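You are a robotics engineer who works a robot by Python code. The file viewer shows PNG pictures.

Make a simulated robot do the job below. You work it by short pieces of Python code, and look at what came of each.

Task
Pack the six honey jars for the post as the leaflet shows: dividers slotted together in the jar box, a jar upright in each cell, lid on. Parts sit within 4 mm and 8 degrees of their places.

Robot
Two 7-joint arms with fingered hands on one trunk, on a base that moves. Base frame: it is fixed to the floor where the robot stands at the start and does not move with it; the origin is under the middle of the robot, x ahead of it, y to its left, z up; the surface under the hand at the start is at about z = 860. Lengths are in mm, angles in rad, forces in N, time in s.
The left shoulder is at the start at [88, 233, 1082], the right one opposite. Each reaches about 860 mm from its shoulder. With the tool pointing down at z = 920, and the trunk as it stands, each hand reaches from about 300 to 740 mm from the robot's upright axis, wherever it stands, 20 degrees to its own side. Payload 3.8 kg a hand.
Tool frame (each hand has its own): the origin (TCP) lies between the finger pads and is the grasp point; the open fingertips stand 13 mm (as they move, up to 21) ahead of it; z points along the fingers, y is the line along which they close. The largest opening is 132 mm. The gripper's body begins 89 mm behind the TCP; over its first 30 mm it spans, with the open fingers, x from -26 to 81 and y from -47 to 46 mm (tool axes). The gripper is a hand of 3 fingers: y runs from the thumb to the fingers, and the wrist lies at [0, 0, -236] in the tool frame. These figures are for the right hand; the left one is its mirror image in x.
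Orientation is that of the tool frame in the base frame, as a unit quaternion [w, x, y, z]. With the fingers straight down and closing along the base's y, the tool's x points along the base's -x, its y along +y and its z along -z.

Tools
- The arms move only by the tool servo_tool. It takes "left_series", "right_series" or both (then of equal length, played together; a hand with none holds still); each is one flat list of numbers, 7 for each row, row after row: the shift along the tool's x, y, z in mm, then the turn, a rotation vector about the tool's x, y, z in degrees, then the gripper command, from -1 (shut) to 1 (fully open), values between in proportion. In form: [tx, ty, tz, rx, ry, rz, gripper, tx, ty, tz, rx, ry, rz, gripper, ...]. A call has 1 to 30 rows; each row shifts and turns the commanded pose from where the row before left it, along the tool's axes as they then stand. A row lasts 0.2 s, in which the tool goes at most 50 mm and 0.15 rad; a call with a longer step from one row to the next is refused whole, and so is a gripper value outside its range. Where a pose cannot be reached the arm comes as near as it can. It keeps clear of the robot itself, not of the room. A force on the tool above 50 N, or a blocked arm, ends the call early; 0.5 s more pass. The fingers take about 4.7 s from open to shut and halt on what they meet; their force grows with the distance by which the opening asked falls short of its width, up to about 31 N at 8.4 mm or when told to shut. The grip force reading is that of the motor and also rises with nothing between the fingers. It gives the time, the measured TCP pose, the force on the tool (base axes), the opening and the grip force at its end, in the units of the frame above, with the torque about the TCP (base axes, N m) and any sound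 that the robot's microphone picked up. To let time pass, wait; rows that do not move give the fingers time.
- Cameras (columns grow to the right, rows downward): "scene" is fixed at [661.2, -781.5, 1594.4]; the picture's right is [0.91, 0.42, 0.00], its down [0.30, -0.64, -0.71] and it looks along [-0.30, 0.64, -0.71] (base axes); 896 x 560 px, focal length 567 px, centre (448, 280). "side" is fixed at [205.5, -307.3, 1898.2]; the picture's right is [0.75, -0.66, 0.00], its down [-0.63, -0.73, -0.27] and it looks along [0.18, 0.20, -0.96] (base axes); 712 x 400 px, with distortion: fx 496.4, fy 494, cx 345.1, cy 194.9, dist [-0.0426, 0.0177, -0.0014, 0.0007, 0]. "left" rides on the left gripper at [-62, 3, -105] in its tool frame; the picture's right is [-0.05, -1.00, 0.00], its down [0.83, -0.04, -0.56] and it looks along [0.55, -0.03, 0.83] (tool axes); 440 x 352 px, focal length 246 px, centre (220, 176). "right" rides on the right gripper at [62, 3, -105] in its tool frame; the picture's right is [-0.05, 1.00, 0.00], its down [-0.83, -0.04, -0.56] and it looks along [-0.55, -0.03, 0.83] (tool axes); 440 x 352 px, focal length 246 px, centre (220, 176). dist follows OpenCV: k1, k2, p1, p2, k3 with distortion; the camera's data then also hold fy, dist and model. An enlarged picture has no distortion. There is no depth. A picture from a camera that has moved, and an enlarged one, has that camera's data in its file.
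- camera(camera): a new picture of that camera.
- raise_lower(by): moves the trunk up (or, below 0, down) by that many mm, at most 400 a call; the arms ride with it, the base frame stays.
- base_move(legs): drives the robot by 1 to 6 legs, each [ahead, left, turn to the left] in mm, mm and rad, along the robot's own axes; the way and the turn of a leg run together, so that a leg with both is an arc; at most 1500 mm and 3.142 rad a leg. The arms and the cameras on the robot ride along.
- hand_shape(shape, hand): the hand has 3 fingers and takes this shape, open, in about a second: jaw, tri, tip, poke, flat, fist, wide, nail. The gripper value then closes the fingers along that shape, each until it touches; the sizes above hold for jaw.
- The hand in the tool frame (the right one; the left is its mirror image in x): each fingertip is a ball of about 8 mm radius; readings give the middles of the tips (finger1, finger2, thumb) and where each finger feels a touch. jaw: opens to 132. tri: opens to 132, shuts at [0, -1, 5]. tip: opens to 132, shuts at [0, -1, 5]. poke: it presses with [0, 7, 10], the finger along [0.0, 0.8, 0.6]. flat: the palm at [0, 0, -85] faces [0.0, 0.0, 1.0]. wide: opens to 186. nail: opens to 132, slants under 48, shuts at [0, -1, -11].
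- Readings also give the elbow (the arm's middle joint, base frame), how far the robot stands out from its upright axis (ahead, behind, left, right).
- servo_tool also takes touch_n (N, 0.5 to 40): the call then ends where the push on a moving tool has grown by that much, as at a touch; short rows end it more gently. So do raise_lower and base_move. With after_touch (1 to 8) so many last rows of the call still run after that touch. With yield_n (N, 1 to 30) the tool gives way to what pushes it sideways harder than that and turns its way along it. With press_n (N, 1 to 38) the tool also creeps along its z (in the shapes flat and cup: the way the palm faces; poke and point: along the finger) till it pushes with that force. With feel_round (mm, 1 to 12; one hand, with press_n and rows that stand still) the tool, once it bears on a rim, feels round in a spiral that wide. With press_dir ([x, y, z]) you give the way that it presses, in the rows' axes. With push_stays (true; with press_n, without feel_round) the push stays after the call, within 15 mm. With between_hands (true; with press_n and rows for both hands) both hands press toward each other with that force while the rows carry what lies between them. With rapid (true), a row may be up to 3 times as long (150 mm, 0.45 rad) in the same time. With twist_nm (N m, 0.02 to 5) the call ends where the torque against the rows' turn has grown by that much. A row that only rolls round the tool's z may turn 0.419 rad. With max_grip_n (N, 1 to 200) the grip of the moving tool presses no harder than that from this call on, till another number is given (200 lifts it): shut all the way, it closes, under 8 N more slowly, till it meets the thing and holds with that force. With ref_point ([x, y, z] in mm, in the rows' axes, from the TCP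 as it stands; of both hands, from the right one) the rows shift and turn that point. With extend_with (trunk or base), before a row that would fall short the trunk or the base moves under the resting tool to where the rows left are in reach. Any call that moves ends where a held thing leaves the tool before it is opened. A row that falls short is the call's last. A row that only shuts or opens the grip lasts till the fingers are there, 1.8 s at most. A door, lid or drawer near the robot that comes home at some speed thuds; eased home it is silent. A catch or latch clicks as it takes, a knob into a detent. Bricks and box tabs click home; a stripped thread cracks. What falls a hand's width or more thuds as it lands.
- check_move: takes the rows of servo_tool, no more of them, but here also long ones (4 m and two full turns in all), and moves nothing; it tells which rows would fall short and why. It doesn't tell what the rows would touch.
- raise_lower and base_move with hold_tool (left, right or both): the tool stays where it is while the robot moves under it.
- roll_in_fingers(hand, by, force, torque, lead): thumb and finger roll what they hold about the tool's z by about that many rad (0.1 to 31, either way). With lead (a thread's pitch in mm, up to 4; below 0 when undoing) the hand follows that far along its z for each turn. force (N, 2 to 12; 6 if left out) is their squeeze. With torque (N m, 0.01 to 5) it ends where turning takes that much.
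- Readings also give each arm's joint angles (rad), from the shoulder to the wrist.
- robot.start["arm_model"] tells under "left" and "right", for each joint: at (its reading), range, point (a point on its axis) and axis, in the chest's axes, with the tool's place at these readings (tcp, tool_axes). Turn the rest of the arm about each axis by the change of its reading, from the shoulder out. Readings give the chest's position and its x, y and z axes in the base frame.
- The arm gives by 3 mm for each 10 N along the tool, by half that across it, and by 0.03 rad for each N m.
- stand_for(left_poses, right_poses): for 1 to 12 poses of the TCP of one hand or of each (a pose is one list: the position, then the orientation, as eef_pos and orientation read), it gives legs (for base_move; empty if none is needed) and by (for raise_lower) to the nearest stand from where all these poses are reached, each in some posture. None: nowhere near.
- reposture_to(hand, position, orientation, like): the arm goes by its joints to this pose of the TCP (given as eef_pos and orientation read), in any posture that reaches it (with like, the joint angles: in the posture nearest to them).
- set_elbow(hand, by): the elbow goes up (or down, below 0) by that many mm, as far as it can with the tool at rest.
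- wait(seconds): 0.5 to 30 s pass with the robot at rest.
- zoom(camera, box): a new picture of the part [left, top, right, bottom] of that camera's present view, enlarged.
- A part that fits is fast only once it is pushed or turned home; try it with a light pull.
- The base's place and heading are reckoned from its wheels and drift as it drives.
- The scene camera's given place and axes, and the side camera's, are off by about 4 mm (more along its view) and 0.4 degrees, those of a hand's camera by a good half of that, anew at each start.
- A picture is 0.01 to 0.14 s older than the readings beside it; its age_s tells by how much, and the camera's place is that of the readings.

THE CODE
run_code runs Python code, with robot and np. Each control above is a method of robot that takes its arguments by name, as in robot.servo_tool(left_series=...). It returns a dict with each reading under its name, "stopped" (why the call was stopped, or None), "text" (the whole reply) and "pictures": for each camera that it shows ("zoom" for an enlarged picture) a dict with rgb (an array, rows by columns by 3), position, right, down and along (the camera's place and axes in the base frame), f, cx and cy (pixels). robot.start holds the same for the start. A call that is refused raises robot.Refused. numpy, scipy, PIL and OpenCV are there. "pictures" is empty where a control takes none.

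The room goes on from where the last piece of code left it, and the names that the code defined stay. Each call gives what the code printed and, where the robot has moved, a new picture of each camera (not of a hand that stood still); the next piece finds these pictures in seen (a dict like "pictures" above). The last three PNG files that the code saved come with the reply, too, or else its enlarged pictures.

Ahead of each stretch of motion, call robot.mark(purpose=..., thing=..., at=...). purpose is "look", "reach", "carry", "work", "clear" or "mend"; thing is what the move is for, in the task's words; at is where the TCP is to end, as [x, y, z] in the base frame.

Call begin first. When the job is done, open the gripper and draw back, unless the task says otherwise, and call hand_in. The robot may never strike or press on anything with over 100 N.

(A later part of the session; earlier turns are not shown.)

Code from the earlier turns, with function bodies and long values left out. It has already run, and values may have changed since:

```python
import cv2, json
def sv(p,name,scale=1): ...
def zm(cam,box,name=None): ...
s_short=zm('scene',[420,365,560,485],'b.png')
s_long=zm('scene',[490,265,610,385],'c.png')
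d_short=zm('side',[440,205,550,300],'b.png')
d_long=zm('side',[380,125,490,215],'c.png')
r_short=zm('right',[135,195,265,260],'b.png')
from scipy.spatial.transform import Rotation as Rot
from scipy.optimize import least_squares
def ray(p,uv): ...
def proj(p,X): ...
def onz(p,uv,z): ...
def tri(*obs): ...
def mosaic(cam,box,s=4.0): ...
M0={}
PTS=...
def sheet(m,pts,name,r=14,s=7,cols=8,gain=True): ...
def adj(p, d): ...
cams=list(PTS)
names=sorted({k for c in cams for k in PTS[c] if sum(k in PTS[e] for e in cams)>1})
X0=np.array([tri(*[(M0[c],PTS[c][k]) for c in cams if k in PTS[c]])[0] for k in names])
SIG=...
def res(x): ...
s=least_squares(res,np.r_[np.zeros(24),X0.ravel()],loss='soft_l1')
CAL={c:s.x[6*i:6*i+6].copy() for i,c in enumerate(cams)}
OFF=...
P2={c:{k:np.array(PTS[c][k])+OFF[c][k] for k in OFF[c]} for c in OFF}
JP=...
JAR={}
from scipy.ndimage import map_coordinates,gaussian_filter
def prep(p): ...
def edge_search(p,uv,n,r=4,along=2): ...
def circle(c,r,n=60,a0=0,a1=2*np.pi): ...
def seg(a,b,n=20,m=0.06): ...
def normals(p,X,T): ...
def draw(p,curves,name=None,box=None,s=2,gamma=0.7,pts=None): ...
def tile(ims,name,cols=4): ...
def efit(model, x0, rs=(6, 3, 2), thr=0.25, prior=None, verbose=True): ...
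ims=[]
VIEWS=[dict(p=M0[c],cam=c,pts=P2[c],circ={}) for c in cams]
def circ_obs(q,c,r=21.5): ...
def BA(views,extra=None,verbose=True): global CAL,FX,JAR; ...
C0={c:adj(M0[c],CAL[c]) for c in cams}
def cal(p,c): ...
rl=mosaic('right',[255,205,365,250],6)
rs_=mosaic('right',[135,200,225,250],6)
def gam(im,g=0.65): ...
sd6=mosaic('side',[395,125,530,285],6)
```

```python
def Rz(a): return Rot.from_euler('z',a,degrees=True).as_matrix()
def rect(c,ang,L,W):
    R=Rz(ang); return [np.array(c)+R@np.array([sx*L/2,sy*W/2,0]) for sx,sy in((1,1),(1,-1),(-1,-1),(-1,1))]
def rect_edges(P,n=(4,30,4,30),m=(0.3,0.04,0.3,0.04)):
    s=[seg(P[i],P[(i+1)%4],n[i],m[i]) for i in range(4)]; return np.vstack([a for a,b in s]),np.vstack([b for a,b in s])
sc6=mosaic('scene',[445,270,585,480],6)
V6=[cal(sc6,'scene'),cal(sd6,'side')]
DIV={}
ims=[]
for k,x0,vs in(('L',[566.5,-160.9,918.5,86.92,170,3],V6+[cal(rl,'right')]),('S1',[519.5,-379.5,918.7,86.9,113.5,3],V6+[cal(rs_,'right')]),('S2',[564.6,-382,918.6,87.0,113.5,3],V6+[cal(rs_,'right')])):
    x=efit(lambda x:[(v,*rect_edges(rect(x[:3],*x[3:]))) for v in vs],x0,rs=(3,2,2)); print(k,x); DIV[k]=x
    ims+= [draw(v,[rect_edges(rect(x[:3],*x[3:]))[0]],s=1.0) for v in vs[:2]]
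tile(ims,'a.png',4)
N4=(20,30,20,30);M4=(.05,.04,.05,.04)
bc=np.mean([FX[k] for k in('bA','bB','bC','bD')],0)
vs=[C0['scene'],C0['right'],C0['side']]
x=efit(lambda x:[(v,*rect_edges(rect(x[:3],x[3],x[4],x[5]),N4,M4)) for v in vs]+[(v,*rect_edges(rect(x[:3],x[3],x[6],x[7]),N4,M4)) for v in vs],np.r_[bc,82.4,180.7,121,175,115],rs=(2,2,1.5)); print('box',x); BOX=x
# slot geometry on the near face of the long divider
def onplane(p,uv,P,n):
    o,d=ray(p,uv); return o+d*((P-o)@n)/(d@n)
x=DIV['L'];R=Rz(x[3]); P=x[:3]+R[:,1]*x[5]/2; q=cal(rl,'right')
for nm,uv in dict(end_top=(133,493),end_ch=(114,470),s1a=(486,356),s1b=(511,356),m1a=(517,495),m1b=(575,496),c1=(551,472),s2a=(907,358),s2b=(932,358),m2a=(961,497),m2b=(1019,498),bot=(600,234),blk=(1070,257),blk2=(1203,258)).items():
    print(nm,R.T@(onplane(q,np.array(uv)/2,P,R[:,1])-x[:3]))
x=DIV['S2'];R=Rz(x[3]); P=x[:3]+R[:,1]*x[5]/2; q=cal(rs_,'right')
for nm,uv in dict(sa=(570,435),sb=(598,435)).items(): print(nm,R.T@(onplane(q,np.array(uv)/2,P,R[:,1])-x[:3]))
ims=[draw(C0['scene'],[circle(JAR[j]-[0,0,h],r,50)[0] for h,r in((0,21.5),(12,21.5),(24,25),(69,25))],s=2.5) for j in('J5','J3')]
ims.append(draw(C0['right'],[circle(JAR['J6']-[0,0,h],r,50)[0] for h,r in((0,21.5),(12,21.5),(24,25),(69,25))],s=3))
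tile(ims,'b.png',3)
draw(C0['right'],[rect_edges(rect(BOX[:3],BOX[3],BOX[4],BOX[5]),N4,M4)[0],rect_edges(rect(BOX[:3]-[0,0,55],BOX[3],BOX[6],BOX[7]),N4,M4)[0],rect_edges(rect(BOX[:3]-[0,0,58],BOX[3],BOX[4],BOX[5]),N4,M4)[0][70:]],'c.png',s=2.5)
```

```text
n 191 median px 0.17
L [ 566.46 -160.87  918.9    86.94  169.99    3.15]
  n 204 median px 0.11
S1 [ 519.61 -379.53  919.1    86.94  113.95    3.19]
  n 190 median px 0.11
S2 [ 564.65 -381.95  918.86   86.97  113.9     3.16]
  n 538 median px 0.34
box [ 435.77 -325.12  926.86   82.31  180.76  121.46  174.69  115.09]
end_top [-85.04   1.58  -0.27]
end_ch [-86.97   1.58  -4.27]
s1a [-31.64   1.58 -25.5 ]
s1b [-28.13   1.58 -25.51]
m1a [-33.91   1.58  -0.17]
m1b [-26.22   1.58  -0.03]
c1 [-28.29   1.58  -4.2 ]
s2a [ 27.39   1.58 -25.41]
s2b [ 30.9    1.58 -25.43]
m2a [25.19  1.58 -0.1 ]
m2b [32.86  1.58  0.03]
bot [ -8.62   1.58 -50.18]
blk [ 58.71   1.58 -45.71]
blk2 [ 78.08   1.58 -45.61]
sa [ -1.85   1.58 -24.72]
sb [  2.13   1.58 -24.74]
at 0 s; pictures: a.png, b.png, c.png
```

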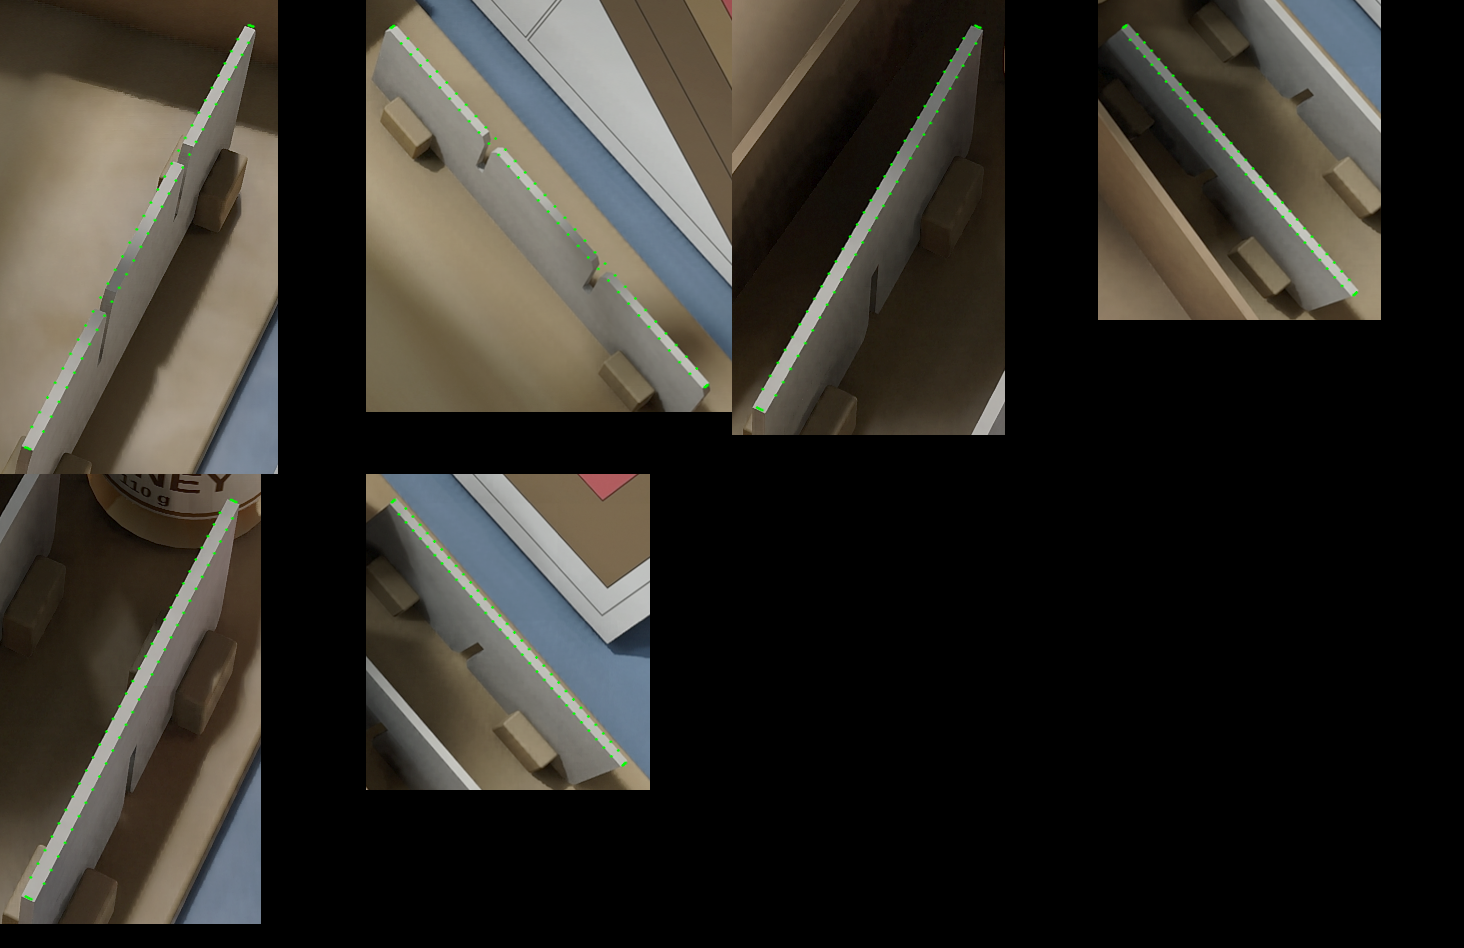

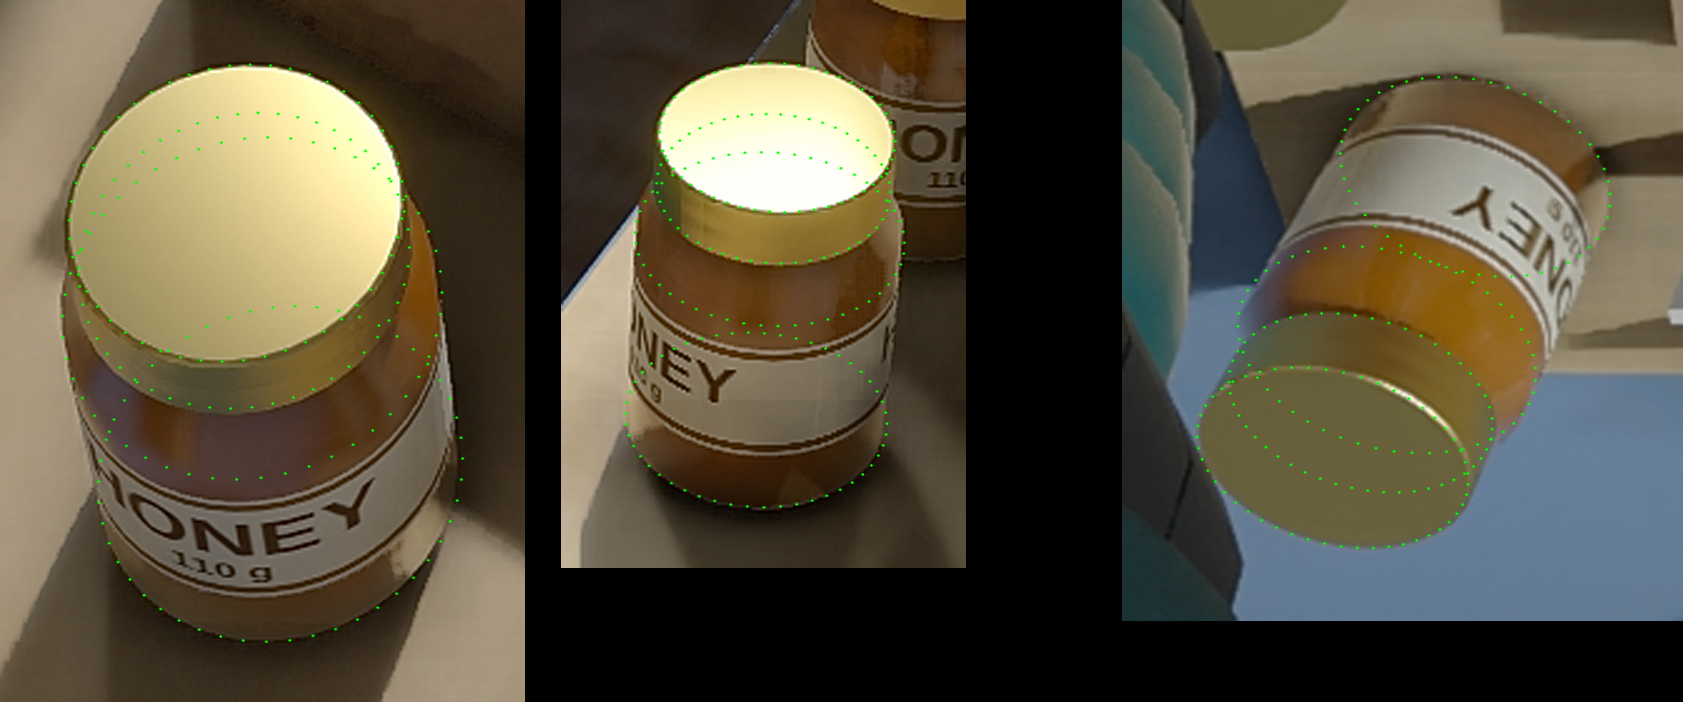

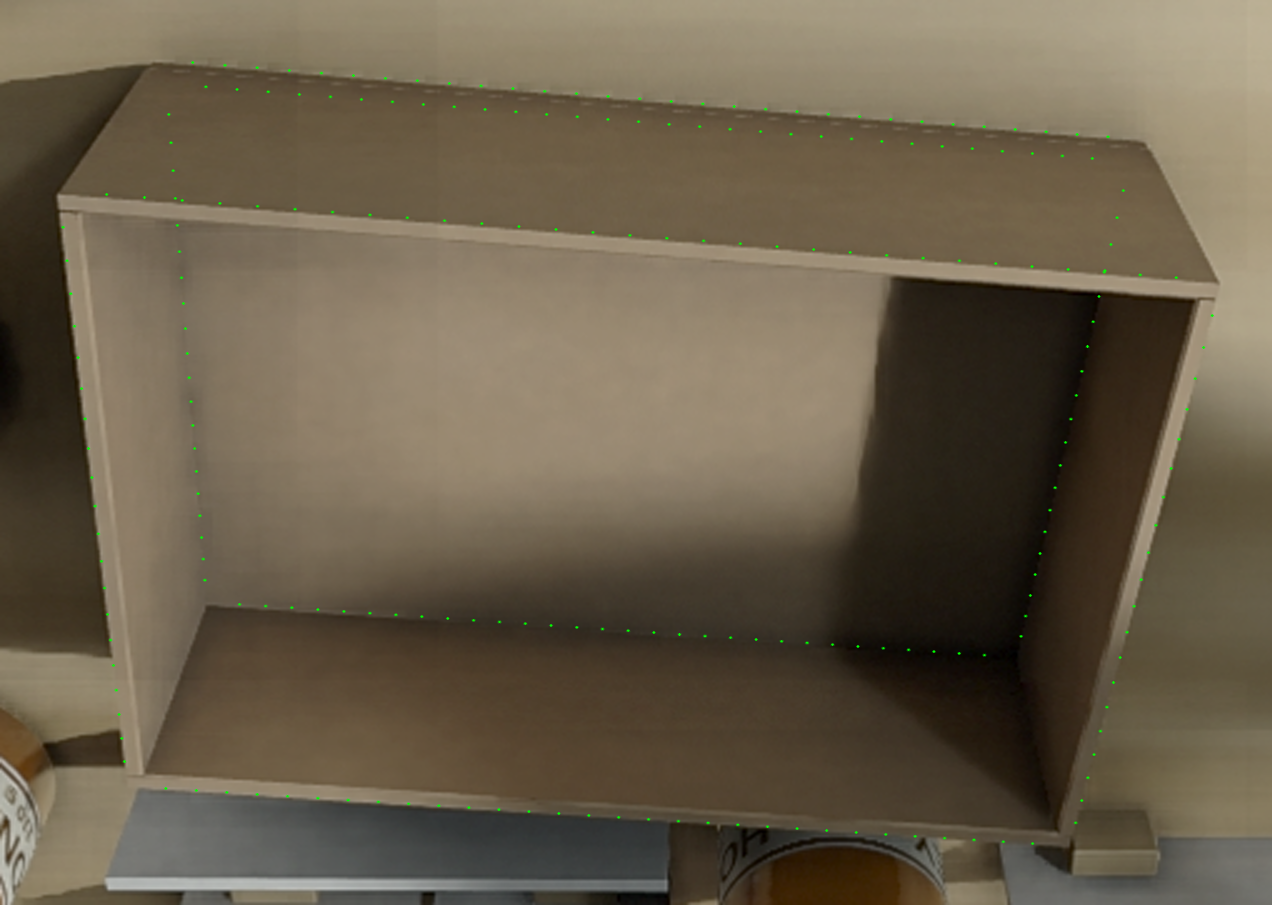

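```python
from scipy.spatial.transform import Slerp
R0=np.diag([-1.,1,-1])
def RY(psi): return Rz(psi)@R0
def q2R(q): return Rot.from_quat([q[1],q[2],q[3],q[0]]).as_matrix()
def R2q(R):
    q=Rot.from_matrix(R).as_quat(); return [q[3],q[0],q[1],q[2]]
ST=robot.start
def meas(h='right',st=None):
    st=st or ST; return np.array(st[h+'_eef_pos'],float),q2R(st[h+'_orientation'])
CMD={h:meas(h) for h in('left','right')}
WMAX={'left':132.,'right':132.}
def G(w,h='right'): return float(np.clip(2*w/WMAX[h]-1,-1,1))
def torows(poses,h='right',start=None):
    p,R=start or CMD[h]; out=[]
    for P,Q,g in poses:
        out+=list(R.T@(np.array(P)-p))+list(np.degrees(Rot.from_matrix(R.T@Q).as_rotvec()))+[g]; p,R=np.array(P,float),Q
    return [float(v) for v in out]
def ease(t,a=0.25):
    # trapezoid speed profile
    v=1/(1-a); return np.where(t<a,0.5*v*t*t/a,np.where(t>1-a,1-0.5*v*(1-t)**2/a,v*(t-a/2)))
def curve(pts,blend=30):
    pts=[np.array(p,float) for p in pts]; out=[pts[0]]
    for i in range(1,len(pts)-1):
        a,b,c=pts[i-1:i+2]; la,lc=np.linalg.norm(a-b),np.linalg.norm(c-b)
        bl=blend[i-1] if isinstance(blend,list) else blend
        ba,bc=bl if isinstance(bl,tuple) else (bl,bl)
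        p0=b+(a-b)/la*min(ba,la*(0.5 if i>1 else 1)); p2=b+(c-b)/lc*min(bc,lc*(0.5 if i<len(pts)-2 else 1))
        for t in np.linspace(0,1,25): out.append((1-t)**2*p0+2*t*(1-t)*b+t*t*p2)
    out.append(pts[-1]); out=np.array(out); s=np.r_[0,np.cumsum(np.linalg.norm(np.diff(out,axis=0),axis=1)+1e-9)]
    return out,s
def path(pts,Rend,g,n,h='right',blend=30,rot=(0,1),start=None,g0=None,gfrom=0,a=0.25):
    p,R=start or CMD[h]; C,s=curve([p]+list(pts),blend); u=ease(np.arange(1,n+1)/n,a)
    rv=Rot.from_matrix(R.T@Rend).as_rotvec(); out=[]
    for k in u:
        P=np.array([np.interp(k*s[-1],s,C[:,i]) for i in range(3)]); w=np.clip((k-rot[0])/(rot[1]-rot[0]),0,1)
        out.append((P,R@Rot.from_rotvec(rv*w).as_matrix(),g if (g0 is None or k>=gfrom) else g0))
    return out
def tilt(R):
    # yaw and lean (about base x, y) of a tool that points down
    D=R@R0.T; yaw=np.degrees(np.arctan2(D[1,0]-D[0,1],D[0,0]+D[1,1])); rv=np.degrees(Rot.from_matrix(D@Rz(yaw).T).as_rotvec()); return np.array([yaw,rv[0],rv[1]])
def report(h='right'):
    p,R=meas(h)
    print('t',ST['time'],'stopped',ST['stopped'],'| pos',p,'yaw/lean',tilt(R),'| err',p-CMD[h][0],tilt(R)-tilt(CMD[h][1]))
    print('   F',ST[h+'_force'],'T',ST[h+'_torque'],'w',ST[h+'_grip_width'],'gf',ST[h+'_gripper_force'],'tips',ST[h+'_fingertips'])
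    print('   q',ST[h+'_joint angles'],'chest',ST['chest position'],ST['robot x, y, heading'],{k:v for k,v in ST.items() if k not in robot.start})
def run(poses=None,h='right',left=None,**kw):
    global ST
    ser={}
    if poses is not None: ser[h]=poses
    if left is not None: ser['left']=left
    ST=robot.servo_tool(**{k+'_series':torows(v,k) for k,v in ser.items()},**kw)
    for k,v in ser.items():
        CMD[k]=(np.array(v[-1][0],float),v[-1][1]); report(k)
        if ST['stopped']: CMD[k]=meas(k)
    return ST
def check(poses,h='right'): print(robot.check_move(**{h+'_series':torows(poses,h)})['text'])
psiL=DIV['L'][3]-180; psiB=BOX[3]-180
pre=np.r_[DIV['L'][:2],955]
P=path([pre+[0,0,50],pre],RY(psiL),G(22),20,blend=[(120,40)],rot=(0,0.9))
check(P)
def cell(i,j,B=None):
    B=BOX if B is None else B; return B[:2]+(Rz(B[3]-90)@np.array([29.5*i,59.2*j,0]))[:2]
key=[(np.r_[DIV['L'][:2],912],RY(psiL)),(np.r_[BOX[:2],985],RY(psiB)),(np.r_[BOX[:2],915],RY(psiB)),(np.r_[DIV['S2'][:2],912],RY(psiL)),(np.r_[BOX[:2]-[26,30],985],RY(psiB+90)),(np.r_[BOX[:2]-[26,30],915],RY(psiB+90))]
key+=[(JAR[j],RY(-52.6)) for j in JAR]+[(np.r_[cell(-1,-1),1020],RY(-52.6)),(np.array([529,55,905]),RY(-87)),(np.r_[BOX[:2],1000],RY(psiB))]
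check([(a,b,0) for a,b in key])
print('left'); check([(JAR['J1'],RY(0),0),(JAR['J3'],RY(0),0),(np.r_[cell(-1,1),940],RY(-52),0),(np.r_[cell(1,1),940],RY(-52),0),(np.r_[cell(-1,0),940],RY(-52),0),(np.r_[cell(-1,0),1020],RY(-52),0)],'left')
```

```text
right hand would fall short: row 13, 14, 15, 16, 17 (row 13: joint 2 at its end (1 is at the shoulder); short by 16.0 mm and 0.087 rad; another posture of the arm reaches the last pose; with extend_with the robot looks for a place from which the rows are in reach)
right fingertips at the last pose, as now bent (base frame): [[643.0, -153.0, 952.0], [641.0, -177.0, 951.0], [493.0, -157.0, 952.0]]
right hand would fall short: row 1, 2, 7, 8, 9, 10, 14, 15 (row 1: joint 2 at its end (1 is at the shoulder); short by 86.0 mm and 0.419 rad; another posture of the arm reaches the last pose; with extend_with the robot looks for a place from which the rows are in reach)
right fingertips at the last pose, as now bent (base frame): [[512.0, -324.0, 996.0], [509.0, -347.0, 996.0], [363.0, -316.0, 996.0]]
left
left hand would fall short: row 4, 5, 6 (row 4: the arm is stretched; short by 23.0 mm and 0.0 rad; no clear posture reaches the last pose from here; it does with the base 0.0 mm ahead and -200.0 to the left; it does with the tool turned by [-0.524, 0.07, 0.0] rad about the base axes; with extend_with the robot looks for a place from which the rows are in reach)
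left fingertips at the last pose, as now bent (base frame): [[473.0, -285.0, 1015.0], [458.0, -266.0, 1015.0], [348.0, -367.0, 1016.0]]
at 0 s; pictures: scene, side
```

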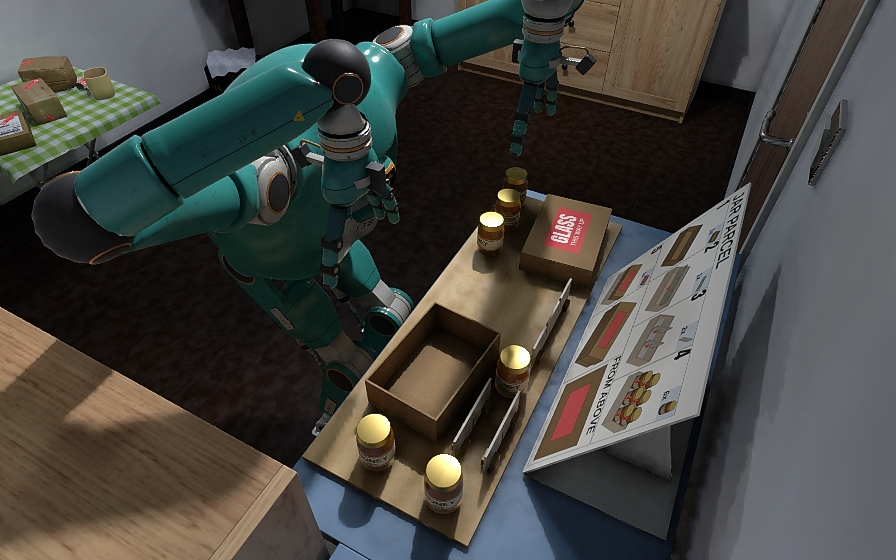

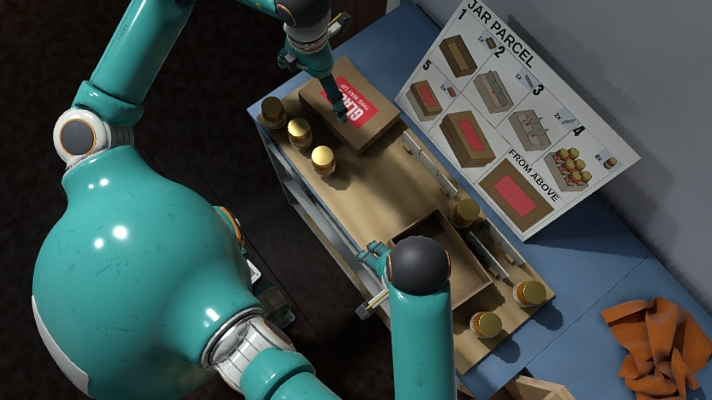

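```python
AM=robot.start['arm_model']
def fk(q,h='right',st=None,full=False):
    m=AM[h]; st=st or ST; R=np.eye(3); t=np.zeros(3); pts=[]
    for i in range(7):
        a=np.array(m['axis'][i]); a=a/np.linalg.norm(a); c=np.array(m['point'][i]); Ri=Rot.from_rotvec(a*(q[i]-m['at'][i])).as_matrix()
        pts.append(R@c+t); t=R@(c-Ri@c)+t; R=R@Ri
    Rc=np.array(st['chest axes']).T; pc=np.array(st['chest position'])
    p=pc+Rc@(R@np.array(m['tcp'])+t); Q=Rc@R@np.array(m['tool_axes']).T
    return (p,Q,[pc+Rc@x for x in pts]) if full else (p,Q)
p,Q,pts=fk(ST['right_joint angles'],full=True); print(p,Q,np.array(pts))
def ik(P,Q,q0,h='right',w=0.02,qref=None):
    lo,hi=np.array(AM[h]['range']).T; qref=q0 if qref is None else qref
    def f(q):
        p,R=fk(q,h); return np.r_[(p-P)/100,Rot.from_matrix(R@Q.T).as_rotvec()*2,w*(q-qref)]
    s=least_squares(f,np.clip(q0,lo+1e-3,hi-1e-3),bounds=(lo,hi)); p,R,pts=fk(s.x,h,full=True)
    return s.x,np.linalg.norm(p-P),pts[3]
rng=np.random.default_rng(0); lo,hi=np.array(AM['right']['range']).T
names_=['L','box up','box dn','S2','s up','s dn']+list(JAR)+['cell up','lid','lid up']
for nm,(Pp,Qq) in zip(names_,key):
    if nm in('J2','s dn','J4'): continue
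    sol=[]
    for k in range(30):
        q,e,el=ik(Pp,Qq,rng.uniform(lo,hi),w=0.002)
        if e<0.5 and q[5]<0: sol.append(np.r_[q,el])
    sol=sorted(sol,key=lambda s:(s[1]>1.57,s[-1])); print(nm)
    for br in(False,True):
        ss=[s for s in sol if (s[1]>1.57)==br]
        for s in ([ss[0],ss[len(ss)//2],ss[-1]] if len(ss)>2 else ss): print('   ',s)
```

```text
[ 316.59 -305.81 1083.6 ] [[-1. -0.  0.]
 [-0.  1.  0.]
 [-0.  0. -1.]] [[  61.26 -174.1  1058.7 ]
 [  72.48 -242.2  1056.4 ]
 [  83.22 -327.89 1099.83]
 [ 129.83 -516.66 1218.19]
 [ 198.54 -461.01 1264.18]
 [ 316.02 -305.94 1319.98]
 [ 316.13 -305.91 1264.92]]
L
    [   1.69    0.85   -0.69    1.52    1.36   -2.01    1.    383.68 -364.7  1028.12]
    [   1.69    0.85   -0.69    1.52    1.36   -2.01    1.    383.68 -364.7  1028.12]
    [   2.78   -0.12    2.57    1.52   -2.11   -1.24   -0.47  305.12  -40.29 1229.53]
box up
    [   1.44    1.49   -0.4     1.97    1.81   -2.01    1.04  248.61 -517.3  1089.27]
    [   2.2    -0.17    1.39    2.     -1.78   -2.01   -1.28  366.57  -65.53 1090.02]
    [   2.97    0.06    2.3     1.99   -2.24   -1.22   -0.93  277.05  -85.96 1305.25]
    [   1.66    1.62   -0.73    1.98    1.88   -1.85    0.99  229.16 -521.55 1131.14]
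    [  -0.28    2.18    0.99    1.86    2.06   -1.55    0.83  190.38 -495.82 1213.44]
    [   0.28    2.57    0.13    1.89    2.47   -1.18    0.52  165.55 -415.27 1312.34]
box dn
    [   1.14    1.36   -0.21    2.04    1.63   -2.01    1.03  245.31 -517.36 1024.17]
    [   1.14    1.36   -0.21    2.04    1.63   -2.01    1.03  245.31 -517.36 1024.17]
    [   2.15   -0.25    1.55    2.08   -1.66   -1.86   -1.26  356.57  -50.28 1064.1 ]
    [   2.05    1.72   -1.43    2.08    1.84   -1.51    0.95  211.22 -522.36 1160.81]
    [   0.12    2.55    0.15    1.97    2.37   -0.99    0.58  192.13 -418.97 1297.15]
    [   0.13    2.57    0.13    1.97    2.39   -0.98    0.57  192.32 -414.83 1300.04]
S2
    [   1.43    1.2    -0.43    1.44    1.34   -2.01    0.5   306.25 -473.37 1028.82]
    [   1.94    0.09    1.34    1.46   -1.32   -2.01   -0.99  402.33 -160.85 1029.24]
    [   2.71    0.43    2.57    1.44   -2.43   -1.09   -0.72  354.39 -205.32 1266.76]
    [  -0.53    2.54    0.7     1.26    2.3    -1.27    0.26  276.46 -420.7  1218.13]
    [  -0.49    2.57    0.63    1.26    2.36   -1.24    0.24  277.22 -414.45 1224.19]
s up
    [   1.2     1.58   -0.16    2.02    1.85   -2.01   -0.59  211.73 -535.44 1088.35]
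    [  -0.36    2.04    1.13    1.92    2.     -1.65   -0.75  163.98 -521.8  1186.23]
    [   0.45    2.57   -0.08    1.96    2.48   -1.16   -1.13  134.75 -422.3  1317.7 ]
J1
    [   2.      0.17   -0.87    1.5     1.43   -2.01    1.04  395.55 -128.28 1055.44]
    [   2.23    0.32   -1.19    1.51    1.73   -1.69    1.04  397.97 -151.31 1135.88]
    [   2.49    0.38   -1.53    1.51    2.02   -1.41    0.95  373.83 -151.58 1213.51]
J3
    [   2.27    0.84   -1.36    1.97    1.89   -1.53    0.97  387.7  -310.11 1180.8 ]
    [   2.54    0.85   -1.69    1.97    2.05   -1.28    0.87  359.18 -298.95 1248.4 ]
    [   2.62    0.84   -1.78    1.97    2.1    -1.22    0.83  349.35 -292.41 1266.08]
J5
    [   0.64    1.54    0.3     1.8     1.61   -2.01   -0.24  159.93 -553.96 1050.44]
    [   0.64    1.54    0.3     1.8     1.61   -2.01   -0.24  159.93 -553.96 1050.45]
    [   1.97    0.23    1.41    1.86   -1.58   -2.01   -2.31  411.71 -203.02 1051.14]
    [  -0.01    1.85    0.65    1.76    1.84   -1.66   -0.3   131.02 -547.98 1142.39]
    [   1.65    1.99   -1.09    1.85    1.89   -1.57   -0.33  127.49 -541.71 1169.29]
    [   1.43    2.     -0.89    1.84    1.92   -1.55   -0.34  127.04 -540.11 1173.39]
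J6
    [   1.3     1.41   -0.31    1.36    1.4    -2.01   -0.45  253.21 -515.4  1055.93]
    [   1.31    1.43   -0.34    1.37    1.43   -1.99   -0.44  251.45 -516.56 1060.25]
    [   2.8     0.73    2.57    1.37   -2.71   -1.08   -1.46  326.35 -297.83 1294.13]
    [  -0.48    2.3     0.75    1.21    2.16   -1.42   -0.61  227.6  -477.26 1204.65]
    [  -0.28    2.44    0.33    1.23    2.43   -1.29   -0.72  234.96 -448.39 1237.38]
    [  -0.23    2.57    0.09    1.23    2.65   -1.21   -0.84  245.11 -419.96 1256.83]
cell up
    [   2.24    0.01    1.34    2.     -1.9    -2.01   -2.29  387.41 -112.93 1121.99]
    [   2.24    0.01    1.34    2.     -1.9    -2.01   -2.29  387.41 -112.93 1121.99]
    [   2.97    0.14    2.11    1.99   -2.31   -1.29   -1.88  279.83 -112.57 1318.69]
    [   1.2     1.71   -0.13    1.95    1.93   -2.01    0.1   185.8  -540.61 1121.14]
    [   1.63    1.86   -0.69    1.98    2.     -1.85    0.03  162.27 -537.35 1162.82]
    [   0.55    2.09    0.24    1.91    2.13   -1.66   -0.09  136.1  -516.99 1215.15]
lid
    [   1.86    0.33   -0.77    1.29    1.21   -2.01    1.16  407.5  -192.23 1025.07]
    [   1.97    0.43   -0.99    1.3     1.43   -1.85    1.21  412.99 -209.69 1064.62]
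    [   2.53    0.49   -1.94    1.3     2.23   -1.23    1.05  377.88 -189.96 1222.44]
lid up
    [   1.52    1.52   -0.46    1.95    1.85   -2.01    1.04  248.1  -516.18 1103.35]
    [   2.24   -0.16    1.39    1.98   -1.81   -2.01   -1.28  366.04  -66.15 1104.08]
    [   2.97    0.04    2.26    1.97   -2.25   -1.28   -0.93  275.28  -82.07 1304.18]
    [  -0.48    2.16    1.27    1.82    2.03   -1.65    0.85  195.52 -499.67 1201.36]
    [   0.17    2.34    0.44    1.85    2.26   -1.4     0.7   172.87 -464.15 1267.53]
    [   0.3     2.57    0.14    1.86    2.48   -1.23    0.51  161.41 -415.26 1313.96]
at 0 s; pictures: none, as the robot has not moved
```

```python
for via in([380,-200,1010],[360,-180,1000],[350,-230,985],[400,-230,985],[420,-180,990],[340,-200,1030]):
    P=path([via,pre+[0,0,35],pre],RY(psiL),G(22),20,blend=[100,(60,30)],rot=(0,0.9))
    print(via); check(P)
q0=np.array(ST['right_joint angles'])
for tgt in(pre+[0,0,60],np.array([470,-200,1020])):
    q1,e,el=ik(tgt,RY(psiL),np.array([2.1,1.0,-1.2,1.5,1.8,-1.65,1.0])); print(q1,e,el)
    for t in np.linspace(0,1,7):
        p,R=fk(q0+(q1-q0)*t); print(p,tilt(R))
```

```text
[380, -200, 1010]
right hand would fall short: row 13, 14, 15, 16, 17, 18 (row 13: joint 2 at its end (1 is at the shoulder); short by 9.0 mm and 0.052 rad; another posture of the arm reaches the last pose; with extend_with the robot looks for a place from which the rows are in reach)
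right fingertips at the last pose, as now bent (base frame): [[642.0, -153.0, 951.0], [641.0, -177.0, 951.0], [493.0, -157.0, 952.0]]
[360, -180, 1000]
right hand would fall short: row 13, 14, 15, 16, 17, 18 (row 13: joint 2 at its end (1 is at the shoulder); short by 11.0 mm and 0.052 rad; another posture of the arm reaches the last pose; with extend_with the robot looks for a place from which the rows are in reach)
right fingertips at the last pose, as now bent (base frame): [[643.0, -153.0, 951.0], [641.0, -177.0, 951.0], [493.0, -158.0, 952.0]]
[350, -230, 985]
right hand would fall short: row 14, 15, 16, 17, 18 (row 14: joint 2 at its end (1 is at the shoulder); short by 20.0 mm and 0.105 rad; another posture of the arm reaches the last pose; with extend_with the robot looks for a place from which the rows are in reach)
right fingertips at the last pose, as now bent (base frame): [[642.0, -153.0, 951.0], [641.0, -177.0, 951.0], [493.0, -157.0, 952.0]]
[400, -230, 985]
right hand would fall short: row 14, 15, 16, 17, 19 (row 14: joint 2 at its end (1 is at the shoulder); short by 19.0 mm and 0.105 rad; another posture of the arm reaches the last pose; with extend_with the robot looks for a place from which the rows are in reach)
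right fingertips at the last pose, as now bent (base frame): [[642.0, -153.0, 951.0], [641.0, -177.0, 951.0], [493.0, -157.0, 952.0]]
[420, -180, 990]
right hand would fall short: row 13, 14, 15, 16, 17, 18 (row 13: joint 2 at its end (1 is at the shoulder); short by 10.0 mm and 0.052 rad; another posture of the arm reaches the last pose; with extend_with the robot looks for a place from which the rows are in reach)
right fingertips at the last pose, as now bent (base frame): [[642.0, -153.0, 951.0], [641.0, -177.0, 951.0], [493.0, -157.0, 952.0]]
[340, -200, 1030]
right hand would fall short: row 13, 14, 15, 16, 17, 19 (row 13: joint 2 at its end (1 is at the shoulder); short by 10.0 mm and 0.052 rad; another posture of the arm reaches the last pose; with extend_with the robot looks for a place from which the rows are in reach)
right fingertips at the last pose, as now bent (base frame): [[642.0, -153.0, 952.0], [641.0, -177.0, 951.0], [493.0, -157.0, 952.0]]
[ 2.19  1.02 -1.23  1.4   1.81 -1.83  0.97] 0.003693116697132683 [ 369.09 -370.17 1169.79]
[ 316.59 -305.81 1083.6 ] [ 0.03  0.03 -0.14]
[ 358.78 -331.56 1075.65] [-22.44  10.83  -2.5 ]
[ 406.13 -334.15 1054.24] [-41.    19.04  -2.23]
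[ 455.61 -307.91 1029.49] [-56.02  22.91   0.48]
[ 500.2  -259.35 1010.74] [-68.56  20.93   3.68]
[ 536.05 -204.54 1003.8 ] [-80.29  12.87   4.36]
[ 566.46 -160.87 1015.  ] [-93.06   0.    -0.  ]
[ 2.16  1.3  -1.16  1.85  1.94 -1.81  1.16] 0.010072950384217636 [ 316.83 -443.57 1175.01]
[ 316.59 -305.81 1083.6 ] [ 0.03  0.03 -0.14]
[ 340.95 -323.42 1071.66] [-21.25   6.74  -1.53]
[ 369.09 -322.73 1053.97] [-39.26  12.09  -1.33]
[ 399.09 -303.29 1036.48] [-54.43  14.79   0.18]
[ 427.05 -270.02 1023.69] [-67.62  13.78   1.95]
[ 450.39 -232.06 1017.69] [-80.04   8.7    2.36]
[ 470.01 -200.   1020.  ] [-93.05  -0.     0.  ]
at 0 s; pictures: scene, side
```

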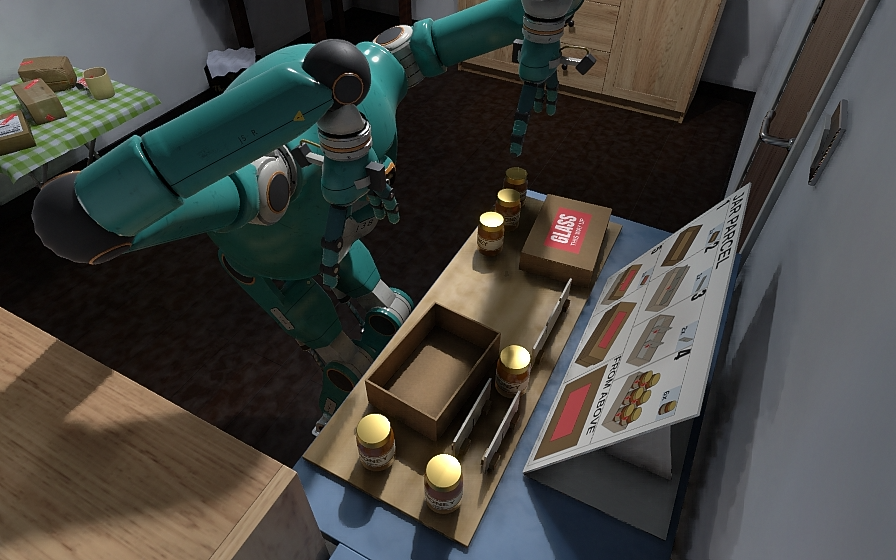

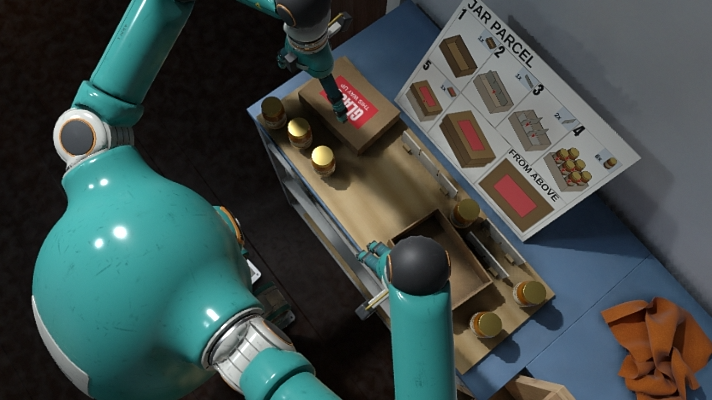

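```python
tgt=np.array([480,-205,1020.])
q1,e,el=ik(tgt,RY(psiL),np.array([2.1,1.0,-1.2,1.5,1.8,-1.65,1.0])); print(q1,e,el)
robot.mark(purpose='reach',thing='long divider',at=[566.5,-160.9,912])
ST=robot.reposture_to(hand='right',position=tgt.tolist(),orientation=R2q(RY(psiL)),like=q1.tolist())
CMD['right']=(tgt,RY(psiL)); print(ST['text']); report()
M1={'right':mosaic('right',[40,0,400,330],3.0)}
sv(M1['right'],'a.png')
```

```text
[ 2.16  1.3  -1.16  1.81  1.92 -1.82  1.12] 0.00920427733235584 [ 318.31 -442.55 1173.72]
time: 3.8
left_eef_pos: [436.8, 43.1, 1107.6]
left_orientation: [0.0, 0.0, 1.0, 0.0]
left_force: [-0.4, 0.5, -0.7]
left_torque: [0.0, 0.02, 0.0]
left_grip_width: 131.7
left_gripper_force: 0.0
left_shape: jaw
left_fingertips: [[-11.5, 74.6, 4.1], [12.7, 73.6, 4.4], [-0.4, -74.7, 4.9]]
left_joint angles: [2.346, 0.829, -1.002, 1.593, -1.152, 1.997, -0.126]
left_elbow: [377.7, 302.5, 1208.0]
right_eef_pos: [480.6, -205.8, 1019.7]
right_orientation: [0.0, 0.727, 0.686, 0.0]
right_force: [0.6, -1.6, 0.3]
right_torque: [0.04, 0.0, -0.02]
right_grip_width: 131.9
right_gripper_force: 0.1
right_shape: jaw
right_fingertips: [[11.7, 73.5, 4.9], [-11.6, 74.5, 4.2], [0.1, -74.8, 3.8]]
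right_joint angles: [2.225, 1.309, -1.255, 1.81, 1.946, -1.777, 1.11]
right_elbow: [311.6, -442.0, 1185.8]
trunk travel left (down, up): [-369.0, 113.0]
robot x, y, heading: [2.1, 5.9, 0.001]
stands out: [564.0, 280.0, 374.0, 508.0]
chest position: [43.5, -0.2, 1067.5]
chest axes: [[0.8878, 0.0, -0.4603], [0.0, 1.0, 0.0], [0.4603, 0.0, 0.8878]]
t 3.8 stopped None | pos [ 480.6 -205.8 1019.7] yaw/lean [-93.32   0.     0.  ] | err [ 0.6 -0.8 -0.3] [-0.27  0.    0.  ]
   F [0.6, -1.6, 0.3] T [0.04, 0.0, -0.02] w 131.9 gf 0.1 tips [[11.7, 73.5, 4.9], [-11.6, 74.5, 4.2], [0.1, -74.8, 3.8]]
   q [2.225, 1.309, -1.255, 1.81, 1.946, -1.777, 1.11] chest [43.5, -0.2, 1067.5] [2.1, 5.9, 0.001] {}
at 4 s; pictures: scene, right, side, a.png
```

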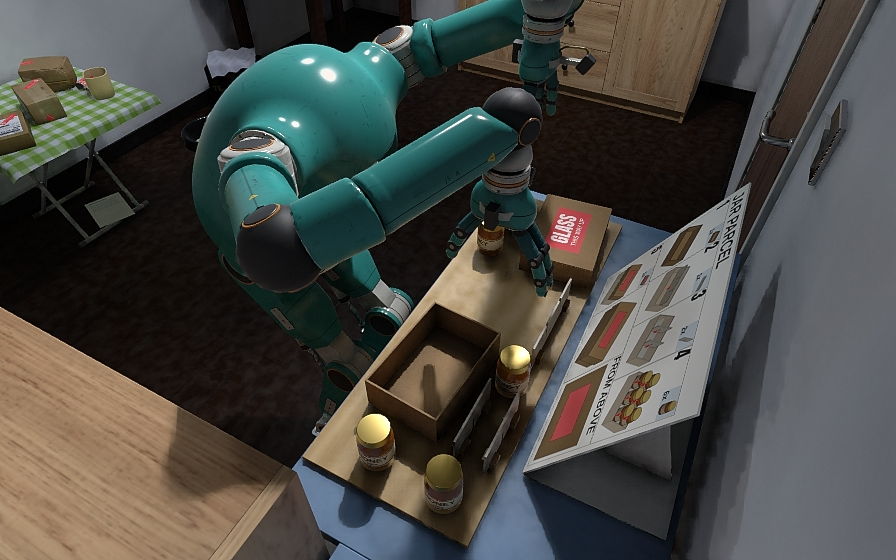

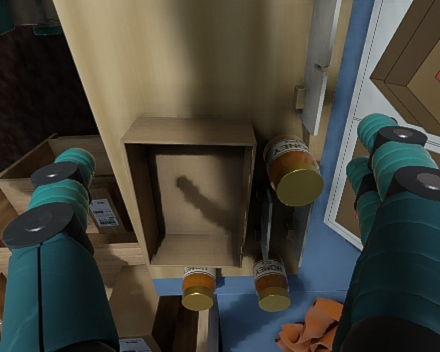

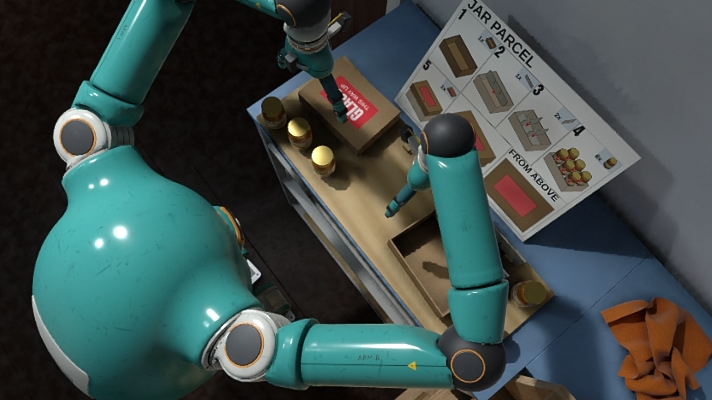

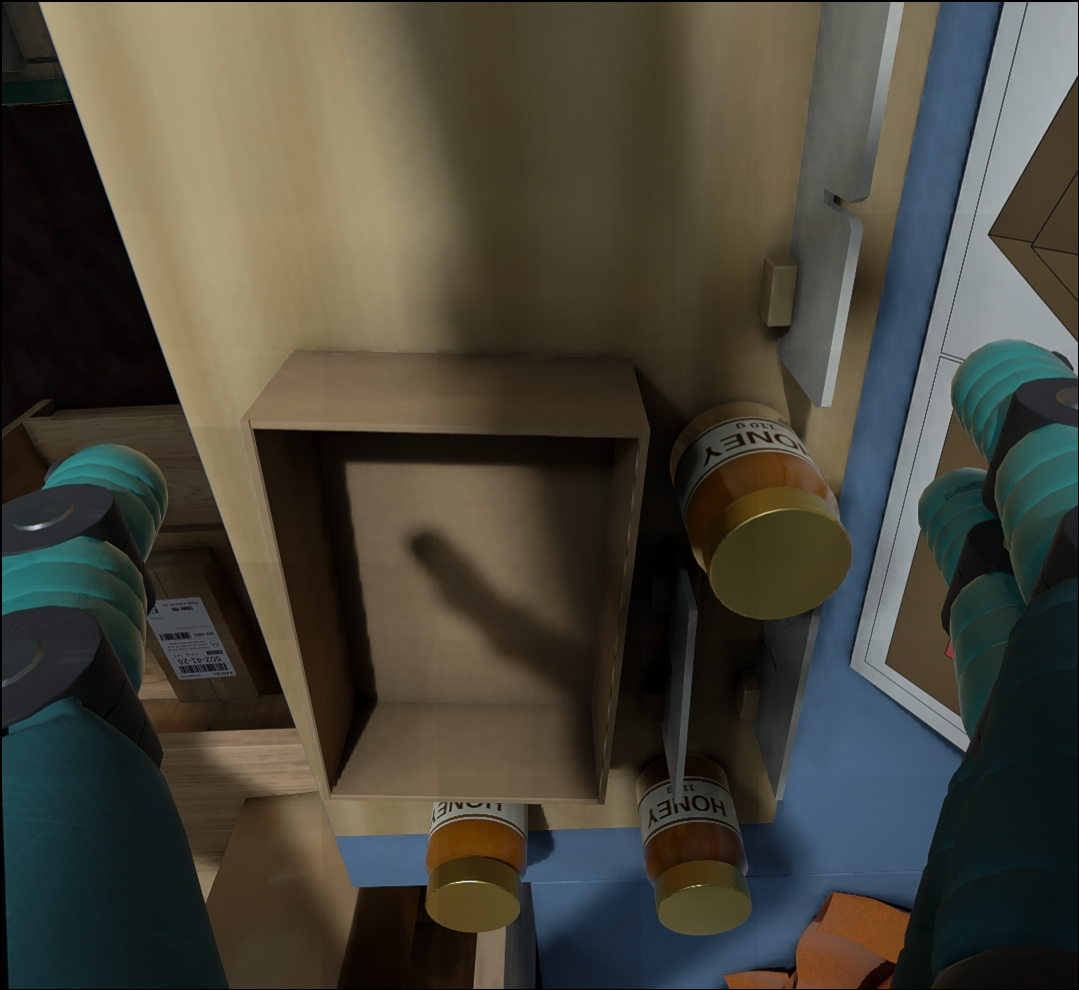

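```python
m=M1['right']; print(m['position'],m['right'],m['along'])
pts1=dict(bA=(243,419),bB=(650,428),bC=(604,804),bD=(329,798),q4=(886,662))
q=cal(m,'right')
for k in pts1: print(k,proj(q,FX[k])[0],pts1[k])
sheet(m,pts1,'a.png',cols=5)
draw(q,[circle(JAR[j],21.5)[0] for j in('J4','J5','J6')]+[rect_edges(rect(BOX[:3],*BOX[3:6]),N4,M4)[0]],'b.png',s=1.5)
check([(a,b,0) for a,b in key])
for i in range(3):
    c=robot.camera(camera='right')['pictures']['right']; print(c['position'],c['right'].tolist(),c['along'].tolist())
p,R=meas(); print(R.T@(c['position']-p),(R.T@c['right']).tolist(),(R.T@c['along']).tolist())
p,R=meas(st=robot.start); c=robot.start['pictures']['right']; print(R.T@(c['position']-p),(R.T@c['right']).tolist(),(R.T@c['along']).tolist())
p,R=meas('left',st=robot.start); c=robot.start['pictures']['left']; print(R.T@(c['position']-p),(R.T@c['right']).tolist(),(R.T@c['along']).tolist())
```

```text
[ 487.9 -142.5 1125.2] [ 0.99 -0.11  0.  ] [-0.06 -0.55 -0.83]
bA [238.13 420.69] (243, 419)
bB [645.75 430.04] (650, 428)
bC [602.81 806.14] (604, 804)
bD [322.43 801.65] (329, 798)
q4 [882.54 663.38] (886, 662)
right hand would fall short: row 7, 8, 9, 10 (row 7: the arm would meet the other arm; short by 202.0 mm and 0.314 rad; another posture of the arm reaches the last pose; with extend_with the robot looks for a place from which the rows are in reach)
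right fingertips at the last pose, as now bent (base frame): [[511.0, -323.0, 995.0], [507.0, -347.0, 995.0], [361.0, -315.0, 996.0]]
[ 487.9 -142.5 1125.2] [0.9941, -0.1086, 0.0004] [-0.0602, -0.5536, -0.8306]
[ 487.9 -142.5 1125.2] [0.9941, -0.1086, 0.0004] [-0.0602, -0.5536, -0.8306]
[ 487.9 -142.5 1125.2] [0.9941, -0.1086, 0.0004] [-0.0602, -0.5536, -0.8306]
[  63.62    3.62 -105.5 ] [-0.0507756517953211, 0.9987244881271111, -0.0004] [-0.5561592043037658, -0.027998919054172507, 0.8306]
[  60.51    2.69 -106.18] [-0.051700099399801205, 0.9986000993998014, -0.0010006001987996026] [-0.5558627476745048, -0.028037252325495355, 0.8308476745046512]
[ -60.9    2.8 -105.1] [-0.0525, -0.9986, 0.0011] [0.5548, -0.0283, 0.8315]
at 4 s; pictures: scene, side, a.png, b.png
```

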